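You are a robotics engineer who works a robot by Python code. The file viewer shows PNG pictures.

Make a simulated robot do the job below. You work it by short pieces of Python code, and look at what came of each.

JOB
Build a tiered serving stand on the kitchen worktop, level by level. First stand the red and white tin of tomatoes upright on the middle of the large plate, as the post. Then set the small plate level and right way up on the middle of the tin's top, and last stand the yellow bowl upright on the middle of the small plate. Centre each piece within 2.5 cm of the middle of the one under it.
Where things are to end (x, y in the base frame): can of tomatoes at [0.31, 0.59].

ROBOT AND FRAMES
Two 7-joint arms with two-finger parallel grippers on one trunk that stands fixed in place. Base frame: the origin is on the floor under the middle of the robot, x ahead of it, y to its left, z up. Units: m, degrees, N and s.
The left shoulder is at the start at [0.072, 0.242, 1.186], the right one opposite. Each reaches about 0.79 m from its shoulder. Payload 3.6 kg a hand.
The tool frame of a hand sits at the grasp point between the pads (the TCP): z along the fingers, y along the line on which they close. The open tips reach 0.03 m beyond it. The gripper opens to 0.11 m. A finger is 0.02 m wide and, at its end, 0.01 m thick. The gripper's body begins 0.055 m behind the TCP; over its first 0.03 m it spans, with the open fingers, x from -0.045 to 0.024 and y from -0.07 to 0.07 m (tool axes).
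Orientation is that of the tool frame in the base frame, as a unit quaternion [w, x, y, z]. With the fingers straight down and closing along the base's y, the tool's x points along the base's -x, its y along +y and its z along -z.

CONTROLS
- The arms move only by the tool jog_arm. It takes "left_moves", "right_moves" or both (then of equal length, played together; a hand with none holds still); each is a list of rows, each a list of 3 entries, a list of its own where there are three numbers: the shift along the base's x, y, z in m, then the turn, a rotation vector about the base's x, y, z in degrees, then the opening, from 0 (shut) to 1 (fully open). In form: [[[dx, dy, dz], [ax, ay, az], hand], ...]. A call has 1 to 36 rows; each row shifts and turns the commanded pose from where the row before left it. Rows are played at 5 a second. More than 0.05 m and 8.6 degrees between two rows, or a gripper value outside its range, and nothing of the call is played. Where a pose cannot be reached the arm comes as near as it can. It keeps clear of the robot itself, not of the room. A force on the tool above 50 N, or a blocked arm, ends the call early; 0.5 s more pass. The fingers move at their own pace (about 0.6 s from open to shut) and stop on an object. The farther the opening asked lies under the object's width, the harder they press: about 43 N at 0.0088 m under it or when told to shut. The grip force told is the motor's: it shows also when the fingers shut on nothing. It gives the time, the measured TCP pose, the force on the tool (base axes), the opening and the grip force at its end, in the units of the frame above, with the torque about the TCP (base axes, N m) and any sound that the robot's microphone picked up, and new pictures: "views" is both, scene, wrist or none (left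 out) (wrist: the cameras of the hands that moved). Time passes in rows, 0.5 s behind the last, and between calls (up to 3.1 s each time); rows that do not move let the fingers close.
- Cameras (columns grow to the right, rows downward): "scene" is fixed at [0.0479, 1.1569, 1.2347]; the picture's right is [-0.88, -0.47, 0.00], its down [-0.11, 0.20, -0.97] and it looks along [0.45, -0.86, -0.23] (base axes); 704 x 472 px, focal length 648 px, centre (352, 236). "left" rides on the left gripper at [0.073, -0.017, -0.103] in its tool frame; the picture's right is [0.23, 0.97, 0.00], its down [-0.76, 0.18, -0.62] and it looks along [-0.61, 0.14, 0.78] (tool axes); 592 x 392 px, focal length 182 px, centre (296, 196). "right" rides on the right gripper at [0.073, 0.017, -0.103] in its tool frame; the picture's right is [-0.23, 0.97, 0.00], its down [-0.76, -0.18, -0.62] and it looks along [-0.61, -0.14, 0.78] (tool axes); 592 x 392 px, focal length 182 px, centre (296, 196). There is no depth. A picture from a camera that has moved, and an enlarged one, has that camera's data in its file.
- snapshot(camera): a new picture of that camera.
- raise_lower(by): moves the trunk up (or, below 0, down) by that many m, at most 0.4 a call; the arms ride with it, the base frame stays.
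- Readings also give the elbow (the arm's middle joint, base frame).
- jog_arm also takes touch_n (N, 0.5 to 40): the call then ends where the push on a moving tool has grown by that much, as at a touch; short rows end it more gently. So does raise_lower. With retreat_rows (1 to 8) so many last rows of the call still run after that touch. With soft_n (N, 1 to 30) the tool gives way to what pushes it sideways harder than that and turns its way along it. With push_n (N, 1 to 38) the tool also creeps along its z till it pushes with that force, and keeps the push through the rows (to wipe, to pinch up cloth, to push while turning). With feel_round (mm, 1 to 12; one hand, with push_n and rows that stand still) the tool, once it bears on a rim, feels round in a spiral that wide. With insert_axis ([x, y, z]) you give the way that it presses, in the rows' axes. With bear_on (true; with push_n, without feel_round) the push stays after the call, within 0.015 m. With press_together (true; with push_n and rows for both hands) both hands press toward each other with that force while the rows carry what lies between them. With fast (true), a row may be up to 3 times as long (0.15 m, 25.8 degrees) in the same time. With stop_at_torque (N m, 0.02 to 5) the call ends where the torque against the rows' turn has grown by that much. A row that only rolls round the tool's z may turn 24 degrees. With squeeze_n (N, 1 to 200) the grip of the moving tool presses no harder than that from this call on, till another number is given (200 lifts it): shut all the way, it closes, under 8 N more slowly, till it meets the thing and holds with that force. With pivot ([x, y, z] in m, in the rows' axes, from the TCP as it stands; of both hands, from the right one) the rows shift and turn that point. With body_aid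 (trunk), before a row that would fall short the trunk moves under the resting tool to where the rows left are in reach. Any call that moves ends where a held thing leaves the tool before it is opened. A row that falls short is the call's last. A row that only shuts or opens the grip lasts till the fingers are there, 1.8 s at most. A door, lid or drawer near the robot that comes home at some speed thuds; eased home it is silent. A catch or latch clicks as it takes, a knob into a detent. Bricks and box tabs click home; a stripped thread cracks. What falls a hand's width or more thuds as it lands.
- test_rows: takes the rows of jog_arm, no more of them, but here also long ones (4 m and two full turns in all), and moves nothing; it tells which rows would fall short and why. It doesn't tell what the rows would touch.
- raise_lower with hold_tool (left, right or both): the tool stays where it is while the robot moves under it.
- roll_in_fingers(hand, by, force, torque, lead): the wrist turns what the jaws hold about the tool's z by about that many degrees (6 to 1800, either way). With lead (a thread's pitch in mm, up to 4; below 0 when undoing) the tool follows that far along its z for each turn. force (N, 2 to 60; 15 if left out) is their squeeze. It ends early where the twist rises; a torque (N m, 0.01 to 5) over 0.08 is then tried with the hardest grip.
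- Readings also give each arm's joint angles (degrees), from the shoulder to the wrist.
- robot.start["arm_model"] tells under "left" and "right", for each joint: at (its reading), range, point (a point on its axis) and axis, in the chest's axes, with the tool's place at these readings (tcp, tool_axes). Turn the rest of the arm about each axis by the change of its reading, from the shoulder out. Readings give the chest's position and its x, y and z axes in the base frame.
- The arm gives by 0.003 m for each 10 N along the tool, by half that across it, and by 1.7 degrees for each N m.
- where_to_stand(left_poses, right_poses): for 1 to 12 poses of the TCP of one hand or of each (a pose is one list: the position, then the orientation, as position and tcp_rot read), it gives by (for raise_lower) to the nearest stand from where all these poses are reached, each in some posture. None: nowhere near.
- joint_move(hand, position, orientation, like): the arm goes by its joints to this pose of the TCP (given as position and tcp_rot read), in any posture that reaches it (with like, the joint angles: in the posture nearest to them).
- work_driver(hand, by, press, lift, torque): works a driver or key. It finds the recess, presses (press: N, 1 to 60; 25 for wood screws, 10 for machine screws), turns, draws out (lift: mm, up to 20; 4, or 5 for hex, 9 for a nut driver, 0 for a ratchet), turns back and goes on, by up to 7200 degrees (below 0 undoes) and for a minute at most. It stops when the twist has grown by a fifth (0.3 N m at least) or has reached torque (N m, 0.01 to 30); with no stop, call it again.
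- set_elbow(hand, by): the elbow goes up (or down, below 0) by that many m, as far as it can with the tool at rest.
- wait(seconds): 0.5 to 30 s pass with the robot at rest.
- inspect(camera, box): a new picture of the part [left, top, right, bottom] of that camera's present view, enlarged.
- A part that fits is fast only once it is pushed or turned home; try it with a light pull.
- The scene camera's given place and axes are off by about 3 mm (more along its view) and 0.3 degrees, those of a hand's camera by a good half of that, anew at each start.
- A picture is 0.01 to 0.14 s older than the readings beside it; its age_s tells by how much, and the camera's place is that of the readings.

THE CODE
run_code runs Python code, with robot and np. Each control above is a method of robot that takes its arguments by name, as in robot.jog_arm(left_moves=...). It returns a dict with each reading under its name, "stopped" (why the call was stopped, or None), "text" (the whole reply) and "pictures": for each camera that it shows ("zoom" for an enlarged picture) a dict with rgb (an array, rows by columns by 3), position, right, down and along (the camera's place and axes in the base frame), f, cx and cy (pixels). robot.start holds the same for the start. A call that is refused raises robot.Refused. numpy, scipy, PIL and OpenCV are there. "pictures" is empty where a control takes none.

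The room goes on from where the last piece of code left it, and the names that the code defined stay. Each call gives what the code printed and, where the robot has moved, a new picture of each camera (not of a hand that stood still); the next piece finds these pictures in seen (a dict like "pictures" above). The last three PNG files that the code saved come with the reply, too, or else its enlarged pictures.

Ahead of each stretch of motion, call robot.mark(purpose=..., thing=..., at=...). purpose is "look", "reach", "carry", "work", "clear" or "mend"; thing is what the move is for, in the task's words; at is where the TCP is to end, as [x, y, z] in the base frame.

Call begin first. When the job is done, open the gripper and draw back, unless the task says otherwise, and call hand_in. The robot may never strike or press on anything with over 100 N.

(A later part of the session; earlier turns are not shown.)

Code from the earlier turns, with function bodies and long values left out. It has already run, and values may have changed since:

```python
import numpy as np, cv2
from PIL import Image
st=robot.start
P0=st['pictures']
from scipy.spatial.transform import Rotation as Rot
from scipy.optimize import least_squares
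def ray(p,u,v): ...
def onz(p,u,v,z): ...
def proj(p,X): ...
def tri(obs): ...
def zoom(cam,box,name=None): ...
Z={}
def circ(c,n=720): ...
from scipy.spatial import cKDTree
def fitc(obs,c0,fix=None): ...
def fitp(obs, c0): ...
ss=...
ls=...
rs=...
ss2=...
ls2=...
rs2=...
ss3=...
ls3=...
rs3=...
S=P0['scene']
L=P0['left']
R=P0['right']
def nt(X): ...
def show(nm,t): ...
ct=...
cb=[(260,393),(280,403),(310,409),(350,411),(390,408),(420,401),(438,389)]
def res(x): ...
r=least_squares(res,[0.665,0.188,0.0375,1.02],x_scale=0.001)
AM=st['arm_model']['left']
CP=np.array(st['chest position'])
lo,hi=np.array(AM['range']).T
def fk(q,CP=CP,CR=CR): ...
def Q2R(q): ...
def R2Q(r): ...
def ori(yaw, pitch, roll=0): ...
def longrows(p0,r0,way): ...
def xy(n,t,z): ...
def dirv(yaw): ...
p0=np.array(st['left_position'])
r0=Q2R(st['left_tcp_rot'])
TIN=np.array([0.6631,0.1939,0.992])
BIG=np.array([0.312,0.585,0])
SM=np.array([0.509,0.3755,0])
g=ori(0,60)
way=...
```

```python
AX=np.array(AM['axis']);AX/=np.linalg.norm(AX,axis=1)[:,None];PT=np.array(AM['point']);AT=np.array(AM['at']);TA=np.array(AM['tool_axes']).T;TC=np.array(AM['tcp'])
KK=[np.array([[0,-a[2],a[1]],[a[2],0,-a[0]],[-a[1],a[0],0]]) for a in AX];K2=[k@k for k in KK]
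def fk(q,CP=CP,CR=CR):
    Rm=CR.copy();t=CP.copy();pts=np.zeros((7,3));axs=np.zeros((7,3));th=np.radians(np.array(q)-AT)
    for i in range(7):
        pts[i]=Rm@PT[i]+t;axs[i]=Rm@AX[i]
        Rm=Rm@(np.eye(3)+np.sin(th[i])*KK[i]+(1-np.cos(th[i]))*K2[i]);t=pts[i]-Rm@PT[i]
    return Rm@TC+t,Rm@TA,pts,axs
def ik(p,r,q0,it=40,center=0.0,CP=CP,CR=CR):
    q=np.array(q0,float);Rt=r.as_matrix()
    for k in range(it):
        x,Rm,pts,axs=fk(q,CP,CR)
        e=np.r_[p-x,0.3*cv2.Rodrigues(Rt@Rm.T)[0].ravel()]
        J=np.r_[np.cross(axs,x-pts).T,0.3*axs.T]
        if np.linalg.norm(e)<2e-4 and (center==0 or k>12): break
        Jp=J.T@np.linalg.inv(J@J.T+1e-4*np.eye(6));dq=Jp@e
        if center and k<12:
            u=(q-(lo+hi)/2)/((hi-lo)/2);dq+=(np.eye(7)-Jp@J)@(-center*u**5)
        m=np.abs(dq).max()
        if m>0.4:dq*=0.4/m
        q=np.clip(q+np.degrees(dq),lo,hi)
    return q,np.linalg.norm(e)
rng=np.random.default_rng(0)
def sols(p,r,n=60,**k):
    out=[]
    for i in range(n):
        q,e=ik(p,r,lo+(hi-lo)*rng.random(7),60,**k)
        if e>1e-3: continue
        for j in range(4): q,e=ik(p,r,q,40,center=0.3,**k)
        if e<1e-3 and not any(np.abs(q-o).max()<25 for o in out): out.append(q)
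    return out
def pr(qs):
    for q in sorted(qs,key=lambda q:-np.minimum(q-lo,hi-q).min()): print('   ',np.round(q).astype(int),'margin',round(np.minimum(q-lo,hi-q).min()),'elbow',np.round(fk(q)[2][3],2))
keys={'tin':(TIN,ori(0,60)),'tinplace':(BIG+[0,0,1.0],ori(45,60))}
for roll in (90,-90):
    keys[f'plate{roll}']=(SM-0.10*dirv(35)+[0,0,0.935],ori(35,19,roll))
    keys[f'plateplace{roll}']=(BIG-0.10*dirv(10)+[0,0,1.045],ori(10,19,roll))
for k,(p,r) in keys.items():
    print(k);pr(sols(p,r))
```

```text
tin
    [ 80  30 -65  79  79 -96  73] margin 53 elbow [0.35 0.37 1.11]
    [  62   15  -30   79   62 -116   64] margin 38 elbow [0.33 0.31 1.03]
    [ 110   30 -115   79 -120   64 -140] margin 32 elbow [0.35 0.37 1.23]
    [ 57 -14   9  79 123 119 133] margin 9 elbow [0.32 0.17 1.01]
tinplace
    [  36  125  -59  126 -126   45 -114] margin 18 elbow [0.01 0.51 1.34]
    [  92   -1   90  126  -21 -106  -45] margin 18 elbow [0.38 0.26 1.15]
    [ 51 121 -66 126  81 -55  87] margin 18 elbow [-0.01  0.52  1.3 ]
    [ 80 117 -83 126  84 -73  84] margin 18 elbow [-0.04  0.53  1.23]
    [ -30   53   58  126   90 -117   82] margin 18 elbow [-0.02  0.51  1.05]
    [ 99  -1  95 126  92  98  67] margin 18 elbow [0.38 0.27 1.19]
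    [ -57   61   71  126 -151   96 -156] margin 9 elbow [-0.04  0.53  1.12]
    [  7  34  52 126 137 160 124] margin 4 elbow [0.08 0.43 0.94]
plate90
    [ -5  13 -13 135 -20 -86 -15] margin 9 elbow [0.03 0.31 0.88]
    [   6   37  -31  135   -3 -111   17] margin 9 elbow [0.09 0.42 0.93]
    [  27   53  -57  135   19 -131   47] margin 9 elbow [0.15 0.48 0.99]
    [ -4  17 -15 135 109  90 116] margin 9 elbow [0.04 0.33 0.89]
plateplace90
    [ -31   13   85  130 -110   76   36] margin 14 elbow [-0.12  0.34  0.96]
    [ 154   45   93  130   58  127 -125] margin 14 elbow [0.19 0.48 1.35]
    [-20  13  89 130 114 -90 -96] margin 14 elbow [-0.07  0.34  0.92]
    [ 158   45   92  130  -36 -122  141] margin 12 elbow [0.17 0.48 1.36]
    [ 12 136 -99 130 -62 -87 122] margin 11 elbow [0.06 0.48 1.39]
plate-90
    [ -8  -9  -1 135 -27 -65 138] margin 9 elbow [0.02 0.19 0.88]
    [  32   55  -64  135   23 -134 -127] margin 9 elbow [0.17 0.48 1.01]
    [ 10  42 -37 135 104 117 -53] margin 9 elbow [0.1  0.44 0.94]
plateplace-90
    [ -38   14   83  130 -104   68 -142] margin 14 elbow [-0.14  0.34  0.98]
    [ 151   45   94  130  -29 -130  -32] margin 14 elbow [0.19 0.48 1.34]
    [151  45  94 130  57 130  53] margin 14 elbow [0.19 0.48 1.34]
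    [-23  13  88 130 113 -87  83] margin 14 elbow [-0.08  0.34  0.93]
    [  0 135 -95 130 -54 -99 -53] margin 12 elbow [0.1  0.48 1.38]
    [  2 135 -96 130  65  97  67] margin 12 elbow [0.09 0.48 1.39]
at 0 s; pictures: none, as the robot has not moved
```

```python
def boxd(P,n0,n1,t0,t1,z0,z1):
    P=np.atleast_2d(P);A=np.c_[(P[:,0]+P[:,1])/2**.5,(P[:,1]-P[:,0])/2**.5,P[:,2]]
    d=np.maximum(np.maximum(np.array([n0,t0,z0])-A,A-np.array([n1,t1,z1])),0);return np.linalg.norm(d,axis=1)
def bodypts(q,CP=CP,CR=CR):
    x,Rm,pts,_=fk(q,CP,CR)
    loc=np.array([[0,0.06,0.025],[0,-0.06,0.025],[-0.04,0.065,-0.06],[-0.04,-0.065,-0.06],[0.02,0.065,-0.06],[0.02,-0.065,-0.06],[0.073,-0.017,-0.103]])
    P=[x+loc@Rm.T];rad=[np.r_[[0.01]*6,0.022]]
    s=np.linspace(0,1,6)[:,None]
    P.append(pts[5]+s*(x-0.09*Rm[:,2]-pts[5]));rad.append([0.05]*6)
    P.append(pts[3]+s*(pts[5]-pts[3]));rad.append([0.055]*6)
    P.append(pts[1]+s*(pts[3]-pts[1]));rad.append([0.065]*6)
    return np.vstack(P),np.concatenate(rad)
def clear(q,**k):
    P,rad=bodypts(q,**k)
    return dict(mw=(boxd(P,0.728,1.1,-0.37,0.122,0.9,1.21)-rad).min(),handle=(boxd(P,0.68,0.73,-0.235,-0.215,0.96,1.17)-rad).min(),basket=(boxd(P,0.8,1.1,-0.3,0.12,1.2,1.33)-rad).min(),top=(boxd(P,0.525,1.2,-0.45,1.0,0,0.911)-rad).min(),
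      rh=(np.linalg.norm(np.maximum(np.maximum(np.array([0.32,-0.05,1.17])-P,P-np.array([0.46,0.095,1.45])),0),axis=1)-rad).min())
def jpath(q0,q1,verbose=False):
    a=fk(q0)[0];b=fk(q1)[0];dev=0;mins={};zmin=9
    for s in np.linspace(0,1,21):
        q=q0+s*(q1-q0);x,Rm,pts,_=fk(q);u=np.clip((x-a)@(b-a)/((b-a)@(b-a)+1e-9),0,1);dev=max(dev,np.linalg.norm(x-a-u*(b-a)));zmin=min(zmin,x[2])
        c=clear(q)
        for k in c: mins[k]=round(float(min(mins.get(k,9),c[k])),3)
        if verbose: print(round(s,2),np.round(x,3),nt(x),np.round(Rm[:,2],2),np.round(pts[3],2),round(c['mw'],3))
    return round(dev,3),round(zmin,3),mins
q0=np.array(st['left_joint angles'])
for pitch,yaw,back in [(60,0,0.11),(45,0,0.13),(45,-10,0.15),(30,0,0.15)]:
    g=ori(yaw,pitch);pp=TIN-back*g.apply([0,0,1])
    print(pitch,yaw,back,np.round(pp,3))
    seen_=[]
    for seed in ([60,15,-30,90,62,-116,64],[70,35,-55,90,79,-96,73],[85,45,-75,90,90,-90,73],[100,45,-100,90,110,-80,73],[130,45,-120,90,130,-80,73]):
        q,e=ik(pp,g,seed,80)
        if e<1e-3: print('   ',np.round(q).astype(int),jpath(q0,q))
```

```text
60 0 0.11 [0.608 0.194 1.087]
    [  66   14  -23   95   88 -153   90] (np.float64(0.192), np.float64(1.002), {'mw': -0.01, 'handle': 0.024, 'basket': 0.087, 'top': 0.05, 'rh': 0.057})
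    [  84   34  -57   95   95 -119   89] (np.float64(0.18), np.float64(1.013), {'mw': 0.0, 'handle': 0.028, 'basket': 0.093, 'top': 0.056, 'rh': 0.057})
    [  96   38  -75   95   98 -104   87] (np.float64(0.176), np.float64(1.015), {'mw': 0.007, 'handle': 0.027, 'basket': 0.093, 'top': 0.053, 'rh': 0.057})
    [ 114   39 -100   95  101  -86   85] (np.float64(0.171), np.float64(1.013), {'mw': 0.016, 'handle': 0.03, 'basket': 0.092, 'top': 0.046, 'rh': 0.057})
    [ 129   34 -122   95  106  -69   81] (np.float64(0.165), np.float64(1.009), {'mw': 0.02, 'handle': 0.042, 'basket': 0.093, 'top': 0.035, 'rh': 0.057})
45 0 0.13 [0.571 0.194 1.084]
    [  55   19  -25  116   72 -138   84] (np.float64(0.188), np.float64(0.995), {'mw': 0.016, 'handle': 0.05, 'basket': 0.103, 'top': 0.039, 'rh': 0.044})
    [  76   41  -56  116   78 -113   95] (np.float64(0.178), np.float64(1.01), {'mw': 0.025, 'handle': 0.056, 'basket': 0.108, 'top': 0.062, 'rh': 0.044})
    [  92   46  -76  116   79 -100   98] (np.float64(0.176), np.float64(1.013), {'mw': 0.029, 'handle': 0.059, 'basket': 0.111, 'top': 0.06, 'rh': 0.044})
    [ 113   47 -102  116   79  -84  102] (np.float64(0.174), np.float64(1.011), {'mw': 0.035, 'handle': 0.064, 'basket': 0.115, 'top': 0.052, 'rh': 0.044})
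    [ 132   40 -126  116   78  -67  106] (np.float64(0.171), np.float64(1.006), {'mw': 0.042, 'handle': 0.074, 'basket': 0.119, 'top': 0.039, 'rh': 0.044})
45 -10 0.15 [0.559 0.212 1.098]
    [  55   25  -20  119   82 -134   75] (np.float64(0.162), np.float64(1.023), {'mw': 0.024, 'handle': 0.051, 'basket': 0.108, 'top': 0.043, 'rh': 0.073})
    [  74   48  -51  119   83 -104   80] (np.float64(0.155), np.float64(1.036), {'mw': 0.027, 'handle': 0.052, 'basket': 0.108, 'top': 0.086, 'rh': 0.073})
    [ 90  53 -71 119  82 -91  82] (np.float64(0.156), np.float64(1.038), {'mw': 0.028, 'handle': 0.054, 'basket': 0.109, 'top': 0.084, 'rh': 0.073})
    [112  55 -97 119  81 -77  84] (np.float64(0.158), np.float64(1.035), {'mw': 0.032, 'handle': 0.057, 'basket': 0.113, 'top': 0.076, 'rh': 0.073})
    [ 132   50 -122  119   79  -62   87] (np.float64(0.159), np.float64(1.028), {'mw': 0.037, 'handle': 0.065, 'basket': 0.117, 'top': 0.062, 'rh': 0.073})
30 0 0.15 [0.533 0.194 1.067]
    [  42   27  -29  131   48 -117   78] (np.float64(0.197), np.float64(0.974), {'mw': 0.03, 'handle': 0.078, 'basket': 0.112, 'top': 0.022, 'rh': 0.044})
    [  65   47  -57  131   54 -107  100] (np.float64(0.195), np.float64(0.99), {'mw': 0.035, 'handle': 0.082, 'basket': 0.114, 'top': 0.04, 'rh': 0.044})
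    [  83   52  -78  131   55 -100  110] (np.float64(0.196), np.float64(0.992), {'mw': 0.04, 'handle': 0.083, 'basket': 0.117, 'top': 0.045, 'rh': 0.044})
    [ 106   51 -104  131   54  -91  120] (np.float64(0.199), np.float64(0.988), {'mw': 0.049, 'handle': 0.086, 'basket': 0.121, 'top': 0.043, 'rh': 0.044})
    [ 127   45 -128  131   52  -81  131] (np.float64(0.199), np.float64(0.98), {'mw': 0.052, 'handle': 0.092, 'basket': 0.123, 'top': 0.027, 'rh': 0.044})
at 0 s; pictures: none, as the robot has not moved
```

```python
from scipy.spatial.transform import Slerp
def interp(p0,r0,p1,r1,ds=0.02,da=5):
    n=max(1,int(np.ceil(max(np.linalg.norm(np.array(p1)-p0)/ds,np.degrees((r1*r0.inv()).magnitude())/da))))
    w=(r1*r0.inv()).as_rotvec()
    return [(p0+(np.array(p1)-p0)*k/n,Rot.from_rotvec(w*k/n)*r0) for k in range(1,n+1)]
def sim(q,way,CP=CP,CR=CR,verbose=True,center=0.03):
    x,Rm,_,_=fk(q,CP,CR);p,r=x,Rot.from_matrix(Rm);out=[]
    for nm,p1,r1 in way:
        mm=999;ee=0;cl={}
        for pp,rr in interp(p,r,p1,r1):
            q,e=ik(pp,rr,q,30,center=center,CP=CP,CR=CR);m=np.minimum(q-lo,hi-q);mm=min(mm,m.min());ee=max(ee,e)
            c=clear(q,CP=CP,CR=CR)
            for k in ('mw','top'):cl[k]=round(float(min(cl.get(k,9),c[k])),3)
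        p,r=np.array(p1),r1;out.append((nm,q.copy(),mm,ee))
        if verbose:print(f'  {nm:9s}',np.round(q).astype(int),'m',round(mm),'e',round(ee,3),'elb',np.round(fk(q,CP,CR)[2][3],2),cl)
    return out
def job(pt=60,yt=20,roll=90,yp=45,yq=60):
    g=ori(0,pt);g2=ori(yt,pt);a=ori(yp,19,roll);b=ori(yq,19,roll)
    return [('tin',TIN,g),('lift',TIN+[-0.01,-0.01,0.06],g),('over',BIG+[0,0,1.05],g2),('place',BIG+[0,0,1.0],g2),('back',BIG+[0,0,1.0]-0.1*g2.apply([0,0,1]),g2),
      ('prepl',SM-0.17*dirv(yp)+[0,0,1.0],a),('plate',SM-0.10*dirv(yp)+[0,0,0.935],a),('lift',SM-0.12*dirv(yp)+[0,0,1.07],a),('over',BIG-0.10*dirv(yq)+[0,0,1.07],b),('place',BIG-0.10*dirv(yq)+[0,0,1.045],b),('back',BIG-0.15*dirv(yq)+[0,0,1.06],b)]
for dz in (0,0.12,0.2):
  for roll in (90,-90):
    cp=CP+[0,0,dz];print('dz',dz,'roll',roll)
    q,e=ik(TIN,ori(0,60),[80,30,-65,79,79,-96,73],60,CP=cp)
    sim(q,job(roll=roll,yq=60 if dz else 90),CP=cp)
poses=[list(p)+R2Q(r) for _,p,r in job()]
print(robot.where_to_stand(left_poses=poses)['text'])
```

```text
dz 0 roll 90
  tin       [ 80  30 -65  79  79 -96  73] m 53 e 0.0 elb [0.35 0.37 1.11] {'mw': 0.061, 'top': 0.049}
  lift      [  87   30  -66   82   87 -104   79] m 53 e 0.0 elb [0.35 0.37 1.14] {'mw': 0.064, 'top': 0.064}
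  over      [ 81 123 -76 121 105 -67  41] m 17 e 0.0 elb [-0.06  0.52  1.24] {'mw': 0.053, 'top': 0.107}
  place     [ 81 121 -85 121  95 -57  42] m 23 e 0.0 elb [-0.06  0.52  1.23] {'mw': 0.098, 'top': 0.057}
  back      [ 82 133 -71 128 113 -71  38] m 14 e 0.0 elb [-0.11  0.49  1.25] {'mw': 0.108, 'top': 0.075}
  prepl     [ 124    6 -147  142  115 -139  144] m 0 e 0.122 elb [0.36 0.26 1.3 ] {'mw': 0.087, 'top': 0.038}
  plate     [ 108   27 -146  129   94 -149  132] m 0 e 0.006 elb [0.36 0.37 1.21] {'mw': 0.148, 'top': -0.01}
  lift      [ 136   25 -144  144  107 -139  122] m 0 e 0.0 elb [0.32 0.36 1.34] {'mw': 0.152, 'top': -0.01}
  over      [ 159   59 -147  144  143 -164  149] m 0 e 0.167 elb [0.18 0.5  1.33] {'mw': 0.138, 'top': 0.085}
  place     [ 150   59 -147  143  139 -164  152] m 0 e 0.159 elb [0.2  0.5  1.31] {'mw': 0.137, 'top': 0.12}
  back      [ 142   47 -147  143  150 -164  160] m 0 e 0.121 elb [0.25 0.46 1.32] {'mw': 0.146, 'top': 0.092}
dz 0 roll -90
  tin       [ 80  30 -65  79  79 -96  73] m 53 e 0.0 elb [0.35 0.37 1.11] {'mw': 0.061, 'top': 0.049}
  lift      [  87   30  -66   82   87 -104   79] m 53 e 0.0 elb [0.35 0.37 1.14] {'mw': 0.064, 'top': 0.064}
  over      [ 81 123 -76 121 105 -67  41] m 17 e 0.0 elb [-0.06  0.52  1.24] {'mw': 0.053, 'top': 0.107}
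  place     [ 81 121 -85 121  95 -57  42] m 23 e 0.0 elb [-0.06  0.52  1.23] {'mw': 0.098, 'top': 0.057}
  back      [ 82 133 -71 128 113 -71  38] m 14 e 0.0 elb [-0.11  0.49  1.25] {'mw': 0.108, 'top': 0.075}
  prepl     [ 170  147 -147  144  -74 -164  148] m 0 e 0.842 elb [0.02 0.43 0.94] {'mw': 0.053, 'top': 0.016}
  plate     [ 170  147 -147  138  -72 -164  172] m 0 e 0.882 elb [0.02 0.43 0.94] {'mw': 0.196, 'top': 0.113}
  lift      [ 170  135 -147  144  -53 -164  115] m 0 e 0.874 elb [0.03 0.47 0.98] {'mw': 0.198, 'top': 0.114}
  over      [ 170  147 -147  144   -2 -164  172] m 0 e 0.735 elb [0.02 0.43 0.94] {'mw': 0.173, 'top': 0.114}
  place     [ 170  147 -147  144   -9 -164  172] m 0 e 0.348 elb [0.02 0.43 0.94] {'mw': 0.177, 'top': 0.13}
  back      [ 170  147 -147  144  -21 -164  172] m 0 e 0.398 elb [0.02 0.43 0.94] {'mw': 0.185, 'top': 0.13}
dz 0.12 roll 90
  tin       [ 69  27 -68  72  65 -79  67] m 50 e 0.0 elb [0.33 0.36 1.17] {'mw': 0.061, 'top': 0.049}
  lift      [ 73  29 -66  80  71 -90  73] m 51 e 0.0 elb [0.34 0.37 1.2 ] {'mw': 0.064, 'top': 0.064}
  over      [ 45 118 -77 119  71 -26  54] m 20 e 0.0 elb [0.01 0.53 1.41] {'mw': 0.053, 'top': 0.107}
  place     [ 49 111 -86 115  56 -25  64] m 26 e 0.0 elb [0.02 0.54 1.37] {'mw': 0.098, 'top': 0.057}
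  back      [ 40 130 -78 128  70 -18  53] m 16 e 0.0 elb [-0.02  0.5   1.46] {'mw': 0.108, 'top': 0.075}
  prepl     [  21   34  -63  125   21 -156   66] m 0 e 0.045 elb [0.15 0.39 1.04] {'mw': 0.112, 'top': 0.051}
  plate     [  25   39  -64  109   10 -128   59] m 15 e 0.0 elb [0.16 0.42 1.06] {'mw': 0.149, 'top': -0.01}
  lift      [  17   31  -42  133    8 -140   33] m 11 e 0.0 elb [0.14 0.38 1.04] {'mw': 0.152, 'top': -0.01}
  over      [ -45   42   17  144    0 -106   31] m 0 e 0.032 elb [-0.09  0.46  1.15] {'mw': 0.137, 'top': 0.067}
  place     [ -44   40   13  143   -6 -102   31] m 0 e 0.012 elb [-0.1   0.45  1.14] {'mw': 0.149, 'top': 0.059}
  back      [ -46   33    7  144  -13 -105   28] m 0 e 0.06 elb [-0.12  0.41  1.13] {'mw': 0.162, 'top': 0.047}
dz 0.12 roll -90
  tin       [ 69  27 -68  72  65 -79  67] m 50 e 0.0 elb [0.33 0.36 1.17] {'mw': 0.061, 'top': 0.049}
  lift      [ 73  29 -66  80  71 -90  73] m 51 e 0.0 elb [0.34 0.37 1.2 ] {'mw': 0.064, 'top': 0.064}
  over      [ 45 118 -77 119  71 -26  54] m 20 e 0.0 elb [0.01 0.53 1.41] {'mw': 0.053, 'top': 0.107}
  place     [ 49 111 -86 115  56 -25  64] m 26 e 0.0 elb [0.02 0.54 1.37] {'mw': 0.098, 'top': 0.057}
  back      [ 40 130 -78 128  70 -18  53] m 16 e 0.0 elb [-0.02  0.5   1.46] {'mw': 0.108, 'top': 0.075}
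  prepl     [-15 -11 -17 125 -55 -72 171] m 0 e 0.186 elb [-0.02  0.17  1.02] {'mw': 0.13, 'top': 0.04}
  plate     [ -7 -12  -2 109 -57 -56 171] m 1 e 0.0 elb [0.02 0.17 1.  ] {'mw': 0.149, 'top': -0.01}
  lift      [ -4 -16  -9 133 -43 -74 149] m 6 e 0.0 elb [0.04 0.15 1.01] {'mw': 0.152, 'top': -0.01}
  over      [-21 -10  34 144  -8 -64 141] m 0 e 0.037 elb [-0.06  0.21  1.02] {'mw': 0.139, 'top': 0.054}
  place     [-22 -13  34 143 -13 -57 140] m 0 e 0.014 elb [-0.06  0.19  1.03] {'mw': 0.148, 'top': 0.059}
  back      [-30 -21  27 144 -21 -54 141] m 0 e 0.071 elb [-0.09  0.14  1.06] {'mw': 0.162, 'top': 0.037}
dz 0.2 roll 90
  tin       [ 64  22 -69  60  57 -65  61] m 45 e 0.0 elb [0.32 0.33 1.22] {'mw': 0.061, 'top': 0.049}
  lift      [ 66  26 -67  73  61 -78  68] m 46 e 0.0 elb [0.33 0.35 1.24] {'mw': 0.064, 'top': 0.064}
  over      [ 33 107 -78 112  35 -19  85] m 27 e 0.0 elb [0.05 0.55 1.45] {'mw': 0.053, 'top': 0.107}
  place     [ 39  99 -87 106  23 -19  95] m 34 e 0.0 elb [0.06 0.55 1.41] {'mw': 0.098, 'top': 0.057}
  back      [ 38 118 -85 123  25 -18  93] m 21 e 0.0 elb [0.01 0.53 1.49] {'mw': 0.108, 'top': 0.075}
  prepl     [  26   34  -75  110   21 -148   78] m 6 e 0.0 elb [0.16 0.39 1.13] {'mw': 0.128, 'top': 0.055}
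  plate     [  32   35  -78   91   10 -122   71] m 22 e 0.0 elb [0.19 0.4  1.14] {'mw': 0.149, 'top': -0.01}
  lift      [  21   37  -56  121   11 -137   53] m 23 e 0.0 elb [0.15 0.41 1.13] {'mw': 0.152, 'top': -0.01}
  over      [ -39   63   -9  133    5 -119   67] m 10 e 0.0 elb [-0.02  0.52  1.27] {'mw': 0.144, 'top': 0.084}
  place     [ -35   60  -14  129    1 -116   67] m 13 e 0.0 elb [-0.02  0.51  1.25] {'mw': 0.149, 'top': 0.059}
  back      [ -37   53  -17  136   -4 -123   64] m 8 e 0.0 elb [-0.05  0.49  1.23] {'mw': 0.163, 'top': 0.064}
dz 0.2 roll -90
  tin       [ 64  22 -69  60  57 -65  61] m 45 e 0.0 elb [0.32 0.33 1.22] {'mw': 0.061, 'top': 0.049}
  lift      [ 66  26 -67  73  61 -78  68] m 46 e 0.0 elb [0.33 0.35 1.24] {'mw': 0.064, 'top': 0.064}
  over      [ 33 107 -78 112  35 -19  85] m 27 e 0.0 elb [0.05 0.55 1.45] {'mw': 0.053, 'top': 0.107}
  place     [ 39  99 -87 106  23 -19  95] m 34 e 0.0 elb [0.06 0.55 1.41] {'mw': 0.098, 'top': 0.057}
  back      [ 38 118 -85 123  25 -18  93] m 21 e 0.0 elb [0.01 0.53 1.49] {'mw': 0.108, 'top': 0.075}
  prepl     [-17 -23  -2 110 -79 -46 172] m 0 e 0.125 elb [-0.02  0.12  1.11] {'mw': 0.146, 'top': 0.049}
  plate     [ -3 -23  14  91 -89 -35 172] m 0 e 0.075 elb [0.05 0.13 1.1 ] {'mw': 0.147, 'top': -0.01}
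  lift      [ -9 -20  -3 121 -55 -56 158] m 0 e 0.047 elb [0.01 0.14 1.1 ] {'mw': 0.146, 'top': -0.01}
  over      [-23 -14  32 133 -25 -45 147] m 5 e 0.0 elb [-0.07  0.18  1.11] {'mw': 0.144, 'top': 0.084}
  place     [-21 -17  34 129 -29 -38 145] m 6 e 0.0 elb [-0.06  0.17  1.11] {'mw': 0.149, 'top': 0.059}
  back      [-30 -23  28 136 -38 -37 151] m 0 e 0.0 elb [-0.09  0.13  1.14] {'mw': 0.163, 'top': 0.064}
by: None
at 0 s; pictures: scene
```

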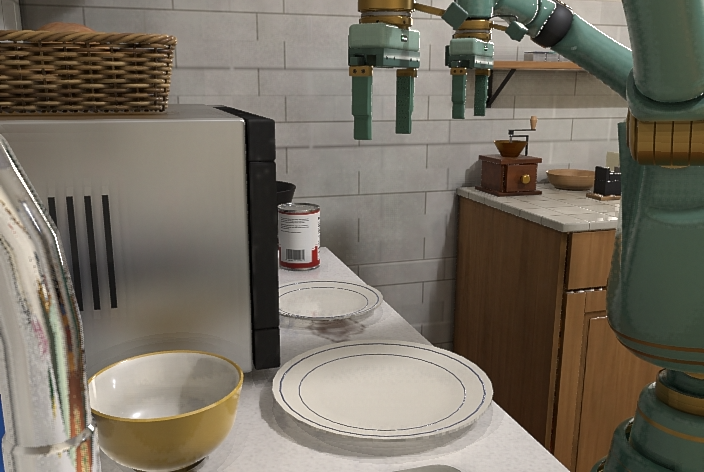

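```python
def wts(lst):
    return robot.where_to_stand(left_poses=[list(map(float,p))+list(map(float,R2Q(r))) for p,r in lst])['text']
J=job()
for nm,p,r in J: print(nm,wts([(p,r)]))
for yq in (0,20,40,60,75,90,105):
    b=ori(yq,19,90);print('yq',yq,wts([(BIG-0.10*dirv(yq)+[0,0,1.045],b)]),wts([(BIG-0.15*dirv(yq)+[0,0,1.06],b)]))
for yp in (20,35,45,60,75):
    b=ori(yp,19,90);print('yp',yp,wts([(SM-0.10*dirv(yp)+[0,0,0.935],b)]),wts([(SM-0.16*dirv(yp)+[0,0,0.97],b)]),wts([(SM-0.11*dirv(yp)+[0,0,1.07],b)]))
```

```text
tin by: -0.1
lift by: -0.1
over by: 0.0
place by: 0.0
back by: 0.0
prepl by: 0.0
plate by: 0.0
lift by: 0.0
over by: 0.2
place by: 0.1
back by: 0.2
yq 0 by: 0.0 by: 0.0
yq 20 by: 0.0 by: 0.0
yq 40 by: 0.1 by: 0.2
yq 60 by: 0.1 by: 0.2
yq 75 by: 0.1 by: 0.1
yq 90 by: 0.0 by: 0.0
yq 105 by: 0.0 by: 0.0
yp 20 by: 0.0 by: 0.1 by: 0.1
yp 35 by: 0.0 by: 0.1 by: 0.1
yp 45 by: 0.0 by: 0.0 by: 0.0
yp 60 by: 0.0 by: 0.0 by: 0.0
yp 75 by: 0.0 by: 0.0 by: 0.0
at 0 s; pictures: scene
```

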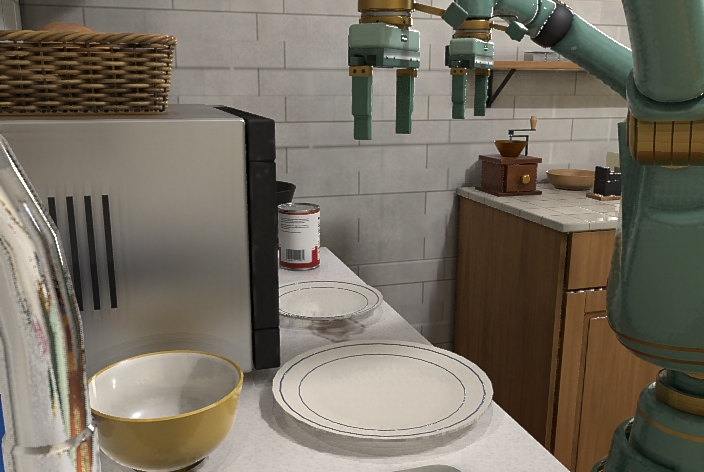

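```python
for pitch in (0,15,30,45,60,75):
    print(pitch,[ (yaw,wts([(TIN,ori(yaw,pitch))])) for yaw in (-40,-20,0,20)])
for pitch,yaw in [(60,0),(45,-20),(30,-20),(30,-40)]:
    g=ori(yaw,pitch)
    print(pitch,yaw,robot.test_rows(left_moves=longrows(p0,r0,[(TIN-0.10*g.apply([0,0,1]),g,1),(TIN,g,1)]))['text'])
```

```text
0 [(-40, 'by: -0.1'), (-20, 'by: 0.0'), (0, 'by: 0.0'), (20, 'by: 0.0')]
15 [(-40, 'by: 0.0'), (-20, 'by: 0.0'), (0, 'by: 0.0'), (20, 'by: 0.0')]
30 [(-40, 'by: 0.0'), (-20, 'by: 0.0'), (0, 'by: 0.0'), (20, 'by: 0.0')]
45 [(-40, 'by: -0.1'), (-20, 'by: 0.0'), (0, 'by: 0.0'), (20, 'by: 0.0')]
60 [(-40, 'by: -0.1'), (-20, 'by: -0.1'), (0, 'by: -0.1'), (20, 'by: -0.1')]
75 [(-40, 'by: -0.2'), (-20, 'by: -0.2'), (0, 'by: -0.2'), (20, 'by: -0.2')]
60 0 left hand would fall short: row 2 (row 2: joint 1, 2 at its end (1 is at the shoulder); short by 0.038 m and 0.0 degrees; another posture of the arm reaches the last pose; with body_aid the robot looks for a place from which the rows are in reach)
45 -20 every row is in reach
30 -20 every row is in reach
30 -40 left hand would fall short: row 2 (row 2: joint 1, 5 at its end (1 is at the shoulder); short by 0.014 m and 0.0 degrees; another posture of the arm reaches the last pose; with body_aid the robot looks for a place from which the rows are in reach)
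at 0 s; pictures: scene
```

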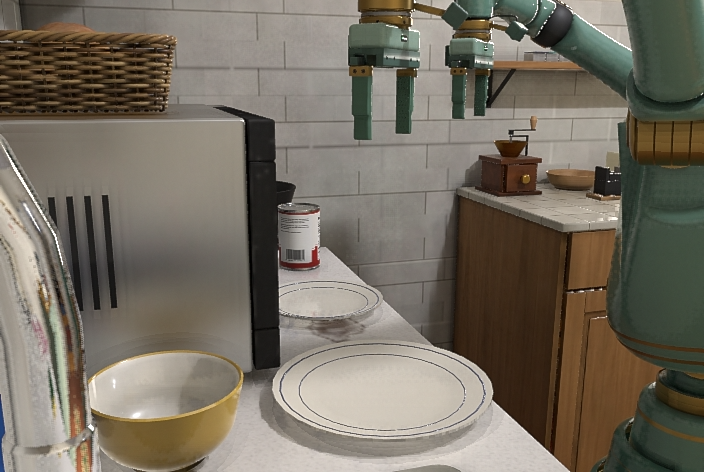

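```python
import time,re
def tr(way,p=None,r=None):
    t=robot.test_rows(left_moves=longrows(p0 if p is None else p,r0 if r is None else r,[(w[-2],w[-1],1) for w in way]))['text']
    return t.replace('with body_aid the robot looks for a place from which the rows are in reach','').replace('left hand would fall short','SHORT')
def tinway(pt,y0,yt):
    g=ori(y0,pt);g2=ori(yt,pt)
    return [(TIN-0.10*g.apply([0,0,1]),g),(TIN,g),(TIN+[-0.02,0.0,0.05],g),(BIG+[0,0,1.04],g2),(BIG+[0,0,1.0],g2),(BIG+[0,0,1.0]-0.09*g2.apply([0,0,1]),g2)]
t0=time.time()
for pt,y0 in [(45,-20),(45,-10),(45,0),(35,-10),(35,0),(20,0),(20,10)]:
    for yt in (0,30,90):
        print(pt,y0,yt,tr(tinway(pt,y0,yt)))
print(time.time()-t0)
```

```text
45 -20 0 every row is in reach
45 -20 30 every row is in reach
45 -20 90 SHORT: row 6 (row 6: joint 1, 7 at its end (1 is at the shoulder); short by 0.052 m and 0.0 degrees; another posture of the arm reaches the last pose; )
45 -10 0 every row is in reach
45 -10 30 every row is in reach
45 -10 90 SHORT: row 6 (row 6: joint 1, 7 at its end (1 is at the shoulder); short by 0.052 m and 0.0 degrees; another posture of the arm reaches the last pose; )
45 0 0 SHORT: row 2 (row 2: joint 1, 2 at its end (1 is at the shoulder); short by 0.007 m and 0.0 degrees; another posture of the arm reaches the last pose; )
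45 0 30 SHORT: row 2 (row 2: joint 1, 2 at its end (1 is at the shoulder); short by 0.007 m and 0.0 degrees; another posture of the arm reaches the last pose; )
45 0 90 SHORT: row 2, 6 (row 2: joint 1, 2 at its end (1 is at the shoulder); short by 0.007 m and 0.0 degrees; another posture of the arm reaches the last pose; )
35 -10 0 every row is in reach
35 -10 30 SHORT: row 6 (row 6: joint 4 at its end (1 is at the shoulder); short by 0.012 m and 0.0 degrees; the last pose is in reach with the trunk moved by 0.05 m; )
35 -10 90 SHORT: row 6 (row 6: joint 7 at its end (1 is at the shoulder); short by 0.086 m and 0.0 degrees; another posture of the arm reaches the last pose; )
35 0 0 SHORT: row 2 (row 2: joint 1, 2 at its end (1 is at the shoulder); short by 0.007 m and 0.0 degrees; another posture of the arm reaches the last pose; )
35 0 30 SHORT: row 2, 6 (row 2: joint 1, 2 at its end (1 is at the shoulder); short by 0.007 m and 0.0 degrees; the last pose is in reach with the trunk moved by 0.05 m; )
35 0 90 SHORT: row 2, 6 (row 2: joint 1, 2 at its end (1 is at the shoulder); short by 0.007 m and 0.0 degrees; another posture of the arm reaches the last pose; )
20 0 0 SHORT: row 2 (row 2: joint 1, 2 at its end (1 is at the shoulder); short by 0.026 m and 0.0 degrees; another posture of the arm reaches the last pose; )
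20 0 30 SHORT: row 2, 6 (row 2: joint 1, 2 at its end (1 is at the shoulder); short by 0.026 m and 0.0 degrees; the last pose is in reach with the trunk moved by 0.05 m; )
20 0 90 SHORT: row 2, 4, 5, 6 (row 2: joint 1, 2 at its end (1 is at the shoulder); short by 0.026 m and 0.0 degrees; another posture of the arm reaches the last pose; )
20 10 0 SHORT: row 2, 3 (row 2: joint 1, 2 at its end (1 is at the shoulder); short by 0.092 m and 1.0 degrees; another posture of the arm reaches the last pose; )
20 10 30 SHORT: row 2, 3, 6 (row 2: joint 1, 2 at its end (1 is at the shoulder); short by 0.092 m and 1.0 degrees; the last pose is in reach with the trunk moved by 0.05 m; )
20 10 90 SHORT: row 2, 3, 4, 5, 6 (row 2: joint 1, 2 at its end (1 is at the shoulder); short by 0.092 m and 1.0 degrees; another posture of the arm reaches the last pose; )
7.276996612548828
at 0 s; pictures: scene
```

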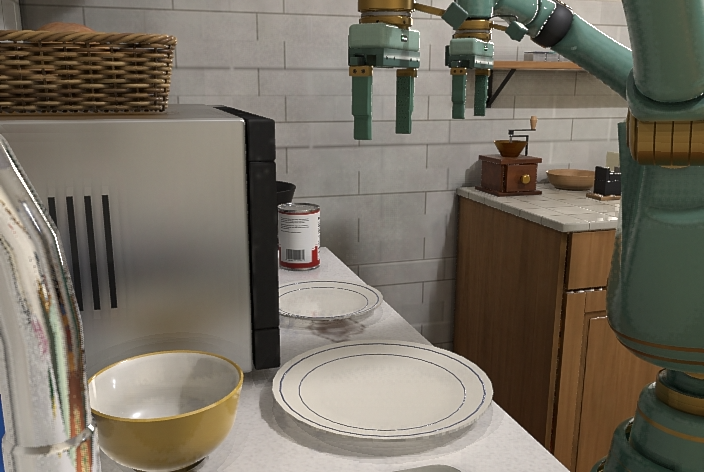

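```python
def platew(roll,yp,yq,pp=19):
    a=ori(yp,pp,roll);b=ori(yq,pp,roll)
    return [(SM-0.15*dirv(yp)+[0,0,0.97],a),(SM-0.10*dirv(yp)+[0,0,0.935],a),(SM-0.115*dirv(yp)+[0,0,1.06],a),(BIG-0.10*dirv(yq)+[0,0,1.07],b),(BIG-0.10*dirv(yq)+[0,0,1.045],b),(BIG-0.14*dirv(yq)+[0,0,1.06],b)]
for yt in (0,):
  for roll in (90,-90):
    for yp,yq in [(0,0),(15,10),(30,90),(45,90),(60,90),(75,100)]:
        print(yt,roll,yp,yq,tr(tinway(45,-15,yt)+platew(roll,yp,yq)))
print()
for dz in (0,0.1,0.2):
  for roll in (90,-90):
    for yp in (10,45,70):
        print('dz',dz,'roll',roll,'yp',yp);pr(sols(SM-0.10*dirv(yp)+[0,0,0.935],ori(yp,19,roll),n=30,CP=CP+[0,0,dz]))
```

```text
0 90 0 0 SHORT: row 7, 8, 9, 10 (row 7: joint 4 at its end (1 is at the shoulder); short by 0.125 m and 45.0 degrees; another posture of the arm reaches the last pose; )
0 90 15 10 SHORT: row 7, 8, 9, 10 (row 7: joint 4 at its end (1 is at the shoulder); short by 0.191 m and 57.0 degrees; another posture of the arm reaches the last pose; )
0 90 30 90 SHORT: row 7, 8, 9, 10, 11, 12 (row 7: joint 4 at its end (1 is at the shoulder); short by 0.236 m and 58.0 degrees; another posture of the arm reaches the last pose; )
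0 90 45 90 SHORT: row 7, 8, 9, 10, 11, 12 (row 7: joint 4 at its end (1 is at the shoulder); short by 0.275 m and 58.0 degrees; another posture of the arm reaches the last pose; )
0 90 60 90 SHORT: row 7, 8, 9, 10, 11, 12 (row 7: joint 4 at its end (1 is at the shoulder); short by 0.308 m and 59.0 degrees; another posture of the arm reaches the last pose; )
0 90 75 100 SHORT: row 7, 8, 9, 10, 11, 12 (row 7: joint 4 at its end (1 is at the shoulder); short by 0.332 m and 61.0 degrees; another posture of the arm reaches the last pose; )
0 -90 0 0 SHORT: row 7, 9, 10 (row 7: joint 4 at its end (1 is at the shoulder); short by 0.055 m and 20.0 degrees; another posture of the arm reaches the last pose; )
0 -90 15 10 SHORT: row 7, 8, 9, 10 (row 7: joint 4 at its end (1 is at the shoulder); short by 0.153 m and 53.0 degrees; another posture of the arm reaches the last pose; )
0 -90 30 90 SHORT: row 7, 8, 9, 10, 11, 12 (row 7: joint 4 at its end (1 is at the shoulder); short by 0.21 m and 71.0 degrees; another posture of the arm reaches the last pose; )
0 -90 45 90 SHORT: row 7, 8, 9, 10, 11, 12 (row 7: joint 4 at its end (1 is at the shoulder); short by 0.259 m and 86.0 degrees; another posture of the arm reaches the last pose; )
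0 -90 60 90 SHORT: row 7, 8, 9, 10, 11, 12 (row 7: joint 4 at its end (1 is at the shoulder); short by 0.299 m and 99.0 degrees; another posture of the arm reaches the last pose; )
0 -90 75 100 SHORT: row 7, 8, 9, 10, 11, 12 (row 7: joint 4 at its end (1 is at the shoulder); short by 0.335 m and 111.0 degrees; another posture of the arm reaches the last pose; )

dz 0 roll 90 yp 10
    [-10  77 -27 140 -10 -75  31] margin 4 elbow [0.07 0.54 1.1 ]
    [ 35  84 -75 140  -9 -82  43] margin 4 elbow [0.11 0.55 1.13]
    [ -60  117    7  140    2 -102   77] margin 4 elbow [0.22 0.52 1.21]
    [-24  44   3 140  -3 -56 -15] margin 4 elbow [-0.02  0.46  0.98]
    [-24  45   2 140 146  57 137] margin 4 elbow [-0.02  0.46  0.99]
    [-19  14  14 140  18 -51 -61] margin 4 elbow [-0.04  0.33  0.91]
dz 0 roll 90 yp 45
    [  3   8 -19 129 -25 -99  -6] margin 15 elbow [0.07 0.28 0.88]
    [  3  10 -20 129  94 101 114] margin 15 elbow [0.07 0.29 0.88]
    [ 108   26 -147  129   94 -148  132] margin 0 elbow [0.36 0.37 1.21]
dz 0 roll 90 yp 70
    [ 20  -5 -20 105  64 122 111] margin 18 elbow [0.16 0.2  0.89]
    [  19   -6  -19  105  -34 -120   14] margin 17 elbow [0.16 0.2  0.89]
    [ 110   12 -144  105  118 -135  127] margin 3 elbow [0.38 0.29 1.23]
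dz 0 roll -90 yp 10
    [  21   83  -61  140   -9  -81 -139] margin 4 elbow [0.1  0.55 1.13]
    [ -59  120    6  140    3 -104 -100] margin 4 elbow [0.23 0.51 1.22]
    [  2  81 -41 140 126  78  -8] margin 4 elbow [0.09 0.55 1.11]
    [-59 119   7 140 118 103  14] margin 4 elbow [0.22 0.51 1.22]
    [-16   4  19 140  27 -53 104] margin 4 elbow [-0.03  0.27  0.89]
    [ 100  -22  145  140   59 -130    4] margin 1 elbow [0.37 0.14 1.17]
dz 0 roll -90 yp 45
    [  22   37  -47  129   16 -140 -137] margin 15 elbow [0.15 0.41 0.94]
    [  3  10 -20 129  94 101 -66] margin 15 elbow [0.07 0.29 0.88]
    [ -2 -13  -6 129 -40 -73 151] margin 10 elbow [0.05 0.17 0.88]
    [ 108   27 -147  129   94 -148  -48] margin 0 elbow [0.36 0.37 1.21]
dz 0 roll -90 yp 70
    [  25    5  -30  105   -8 -143 -146] margin 21 elbow [0.18 0.26 0.89]
    [ 19  -7 -18 105  64 120 -68] margin 16 elbow [0.16 0.2  0.89]
    [ 109   13 -142  105  119 -138  -51] margin 5 elbow [0.38 0.29 1.22]
    [ 101   21 -131  105  162  164   -5] margin 0 elbow [0.37 0.33 1.18]
dz 0.1 roll 90 yp 10
    [ 17  71 -66 122 -24 -76  46] margin 22 elbow [0.1  0.53 1.06]
    [-23  28   0 122 141  34 140] margin 22 elbow [-0.05  0.39  0.94]
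    [-21   8  12 122   9 -27 -72] margin 22 elbow [-0.05  0.29  0.9 ]
    [ -13  -14   27  122 -154   38   41] margin 9 elbow [-0.02  0.18  0.89]
dz 0.1 roll 90 yp 45
    [  2  19 -29 113 -26 -98  19] margin 31 elbow [0.07 0.33 0.89]
    [  23   38  -59  113    8 -129   54] margin 31 elbow [0.15 0.42 0.94]
    [  1  16 -26 113  94  94 138] margin 31 elbow [0.06 0.32 0.88]
    [  90   25 -145  113  146  144 -165] margin 2 elbow [0.35 0.36 1.12]
dz 0.1 roll 90 yp 70
    [ 18   0 -24  90  71 119 133] margin 23 elbow [0.15 0.23 0.88]
    [  16   -3  -20   90  -34 -114   30] margin 20 elbow [0.14 0.21 0.88]
    [  89   14 -137   90  107 -141  128] margin 10 elbow [0.37 0.3  1.12]
dz 0.1 roll -90 yp 10
    [  27   72  -77  122  -22  -79 -130] margin 22 elbow [0.12 0.53 1.07]
    [  0  66 -45 122 115  69  -1] margin 22 elbow [0.07 0.52 1.04]
    [-20   3  15 122  20 -28  94] margin 22 elbow [-0.05  0.27  0.9 ]
    [ 25  71 -76 122 113  79   5] margin 22 elbow [0.12 0.53 1.07]
    [  82  -23  144  122   66 -122    0] margin 0 elbow [0.35 0.14 1.08]
dz 0.1 roll -90 yp 45
    [ -1  12 -22 113  94  89 -42] margin 31 elbow [0.05 0.3  0.88]
    [  29   41  -66  113   16 -134 -118] margin 30 elbow [0.17 0.43 0.95]
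    [ -7 -16   0 113 -57 -54 164] margin 7 elbow [0.02 0.15 0.89]
dz 0.1 roll -90 yp 70
    [  22    7  -33   90  -10 -133 -134] margin 30 elbow [0.17 0.27 0.89]
    [ 16  -3 -20  90  71 114 -46] margin 20 elbow [0.14 0.21 0.88]
    [  89   15 -136   90  108 -143  -51] margin 11 elbow [0.37 0.3  1.11]
dz 0.2 roll 90 yp 10
    [-13  40 -24 100 -56 -41  29] margin 44 elbow [0.01 0.43 0.95]
    [ 21  58 -77 100 -35 -74  58] margin 44 elbow [0.12 0.49 1.  ]
    [-17   7   9 100 -16  -6 -59] margin 30 elbow [-0.04  0.29  0.9 ]
    [-17   5  11 100  13  -6 -91] margin 28 elbow [-0.03  0.27  0.89]
    [-18  10   6 100 137   8 143] margin 27 elbow [-0.04  0.3   0.9 ]
    [ -14   -5   20  100 -122   15   25] margin 18 elbow [-0.02  0.22  0.89]
dz 0.2 roll 90 yp 45
    [  21   32  -63   91   -5 -113   58] margin 51 elbow [0.15 0.38 0.92]
    [  2  15 -29  91 -39 -85  30] margin 38 elbow [0.07 0.31 0.88]
    [  2  14 -28  91  92  84 161] margin 11 elbow [0.06 0.3  0.88]
    [  64   29 -126   91  133  134 -171] margin 1 elbow [0.3  0.37 1.01]
dz 0.2 roll 90 yp 70
    [  31   12  -54   67   10 -132   73] margin 32 elbow [0.21 0.28 0.91]
    [  20   -2  -24   67  -33 -109   48] margin 21 elbow [0.16 0.22 0.89]
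    [ 22   3 -32  67  82 115 157] margin 15 elbow [0.17 0.24 0.89]
    [  64   14 -118   67  154  138 -172] margin 0 elbow [0.32 0.29 1.  ]
    [  77    3 -147   67 -164  118 -145] margin 0 elbow [0.35 0.24 1.05]
dz 0.2 roll -90 yp 10
    [  27   59  -84  100  -32  -77 -119] margin 44 elbow [0.13 0.49 1.01]
    [ 17  58 -71 100 103  71  16] margin 44 elbow [0.11 0.49 1.  ]
    [-17   5  11 100  11  -6  91] margin 28 elbow [-0.03  0.27  0.89]
    [ -16    0   15  100 -136    9 -133] margin 23 elbow [-0.03  0.25  0.89]
    [  65  -23  137  100   68 -107   -9] margin 0 elbow [0.31 0.14 1.  ]
dz 0.2 roll -90 yp 45
    [  32   35  -78   91   10 -122 -109] margin 42 elbow [0.19 0.4  0.94]
dz 0.2 roll -90 yp 70
    [  24    5  -36   67  -15 -119 -123] margin 28 elbow [0.18 0.25 0.89]
    [ 20   0 -27  67  79 111 -23] margin 23 elbow [0.16 0.23 0.89]
    [  77    3 -147   67 -164  118   35] margin 0 elbow [0.35 0.24 1.05]
at 0 s; pictures: scene
```

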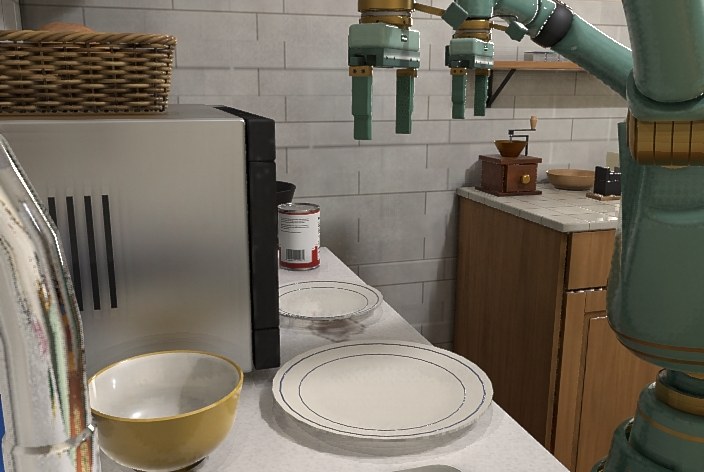

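```python
STATE={'r':st}
def cur():
    r=STATE['r'];return np.array(r['left_position']),Q2R(r['left_tcp_rot'])
def curve(way,h0,blend=0.05,start=None):
    # way: list of (pos, rot, opening); corners are rounded; returns dense samples
    p,r=start or cur();W=[(p,r,h0)]+[(np.array(a,float),b,c) for a,b,c in way]
    def mix(A,B,s): return (A[0]+(B[0]-A[0])*s,Rot.from_rotvec((B[1]*A[1].inv()).as_rotvec()*s)*A[1],A[2]+(B[2]-A[2])*s)
    D=[W[0]];last=W[0]
    for i in range(1,len(W)):
        if i<len(W)-1:
            l0=np.linalg.norm(W[i][0]-W[i-1][0])+1e-9;l1=np.linalg.norm(W[i+1][0]-W[i][0])+1e-9
            bl=blend[i-1] if isinstance(blend,(list,tuple)) else blend
            A=mix(W[i],W[i-1],min(0.5,bl/l0));B=mix(W[i],W[i+1],min(0.5,bl/l1))
            D+=[mix(last,A,s) for s in np.linspace(0,1,41)[1:]]
            D+=[mix(mix(A,W[i],s),mix(W[i],B,s),s) for s in np.linspace(0,1,31)[1:]];last=B
        else: D+=[mix(last,W[i],s) for s in np.linspace(0,1,41)[1:]]
    return D,mix
def mkrows(way,h0,v=0.035,w=6.5,blend=0.05,ramp=3,start=None):
    D,mix=curve(way,h0,blend,start)
    seg=[max(np.linalg.norm(b[0]-a[0])/v,np.degrees((b[1]*a[1].inv()).magnitude())/w,1e-6) for a,b in zip(D,D[1:])]
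    s=np.r_[0,np.cumsum(seg)];n=2
    while True:
        k=np.arange(n);prof=np.minimum(1,np.minimum(k+1,n-k)/(ramp+1))
        if prof.sum()>=s[-1]:break
        n+=1
    ss_=np.cumsum(prof)/prof.sum()*s[-1];Sx=[]
    for u in ss_:
        i=min(np.searchsorted(s,u,side='right')-1,len(D)-2);Sx.append(mix(D[i],D[i+1],min(1,(u-s[i])/(s[i+1]-s[i]))))
    rows=[];a=D[0]
    for b in Sx:
        rows.append([(b[0]-a[0]).tolist(),np.degrees((b[1]*a[1].inv()).as_rotvec()).tolist(),float(np.clip(b[2],0,1))]);a=b
    return rows,Sx
def rep(r):
    STATE['r']=r
    print('stopped:',r['stopped'],'| t',r.get('time_s'))
    print('\n'.join(l for l in r['text'].split('\n') if not l.startswith('right_')))
    return r
def handclear(Sx):
    loc=np.array([[0,0.066,0.03],[0,-0.066,0.03],[-0.045,0.07,-0.055],[-0.045,-0.07,-0.055],[0.024,0.07,-0.055],[0.024,-0.07,-0.055],[-0.045,0.07,-0.11],[-0.045,-0.07,-0.11],[0.093,-0.017,-0.103],[-0.05,0,-0.19],[0,0.05,-0.19],[0,-0.05,-0.19]])
    P=np.vstack([p+r.apply(loc) for p,r,_ in Sx])
    return dict(mw=boxd(P,0.728,1.1,-0.37,0.122,0.9,1.21).min().round(3),handle=boxd(P,0.68,0.73,-0.235,-0.215,0.96,1.17).min().round(3),top=boxd(P,0.525,1.2,-0.45,1.0,0,0.911).min().round(3))
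TIN=np.array([0.6631,0.1939,0.993]);G=ori(-15,45);gz=G.apply([0,0,1])
pre=TIN-0.105*gz
rows,Sx=mkrows([(TIN-0.17*gz,ori(-12,53),1),(pre,G,1)],1,blend=0.05)
print(len(rows),handclear(Sx));t=robot.test_rows(left_moves=rows+[[(0.105*gz).tolist(),[0,0,0],1]])['text'];print(t)
if t.startswith('every'):
    robot.mark(purpose='reach',thing='tin of tomatoes',at=TIN.tolist())
    r=rep(robot.jog_arm(left_moves=rows))
```

```text
13 {'mw': np.float64(0.089), 'handle': np.float64(0.047), 'top': np.float64(0.135)}
every row is in reach
stopped: None | t 3.1
time_s: 3.1
left_position: [0.5917, 0.2138, 1.0667]
left_tcp_rot: [0.382, 0.12, 0.915, -0.048]
left_ft_force: [1.1, -0.7, -0.5]
left_torque: [0.02, -0.02, 0.0]
left_opening: 0.1099
left_gripper_force: 0.1
left_joint angles: [-44.4, 137.0, 43.5, 110.9, 73.1, -41.6, 80.7]
left_elbow: [0.2753, 0.4389, 1.3144]
left joints allow a turn about the tool's z of: [260.0, -100.0]
trunk travel left (down, up): [-0.302, 0.461]
chest position: [0.053, 0.0004, 1.1892]
chest axes: [[0.9893, 0.0, -0.1456], [0.0, 1.0, -0.0001], [0.1456, 0.0001, 0.9893]]
at 3 s; pictures: scene, left
```

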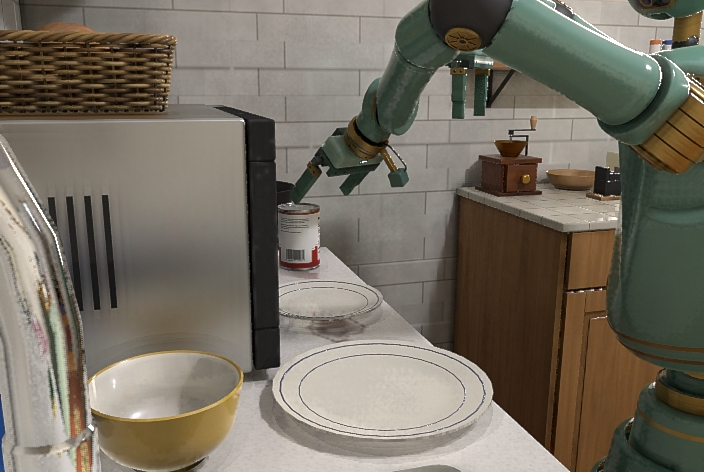

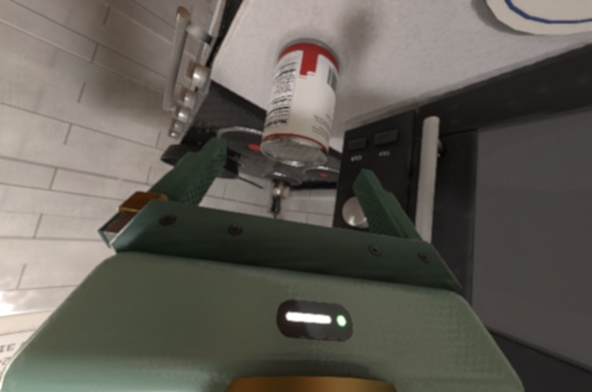

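```python
def over(p,curves,name,scale=2):
    im=cv2.resize(p['rgb'],None,fx=scale,fy=scale,interpolation=cv2.INTER_CUBIC).copy()
    cols=[(0,255,0),(0,255,255),(255,0,255),(255,255,0),(255,128,0),(0,128,255)]
    for i,X in enumerate(curves):
        for u,v in proj(p,X):
            if abs(u)<5000 and abs(v)<5000: cv2.circle(im,(int(round(u*scale)),int(round(v*scale))),1,cols[i%6],-1)
    Image.fromarray(im).save(name+'.png')
L1=seen['left']
Z['l_can1']=zoom('left',[220,25,385,180])
over(Z['l_can1'],[circ([0.6631,0.1939,1.0214,0.0365],60),circ([0.6631,0.1939,0.911,0.0365],60)],'o1')
Z['l_small1']=zoom('left',[460,0,592,88],'l_small1')
```

```text
None (392, 592, 3) 459.2 279.6 432.5
l_small1 (392, 592, 3) 808.7 -726.5 873.1
at 3 s; pictures: o1.png, l_small1.png
```

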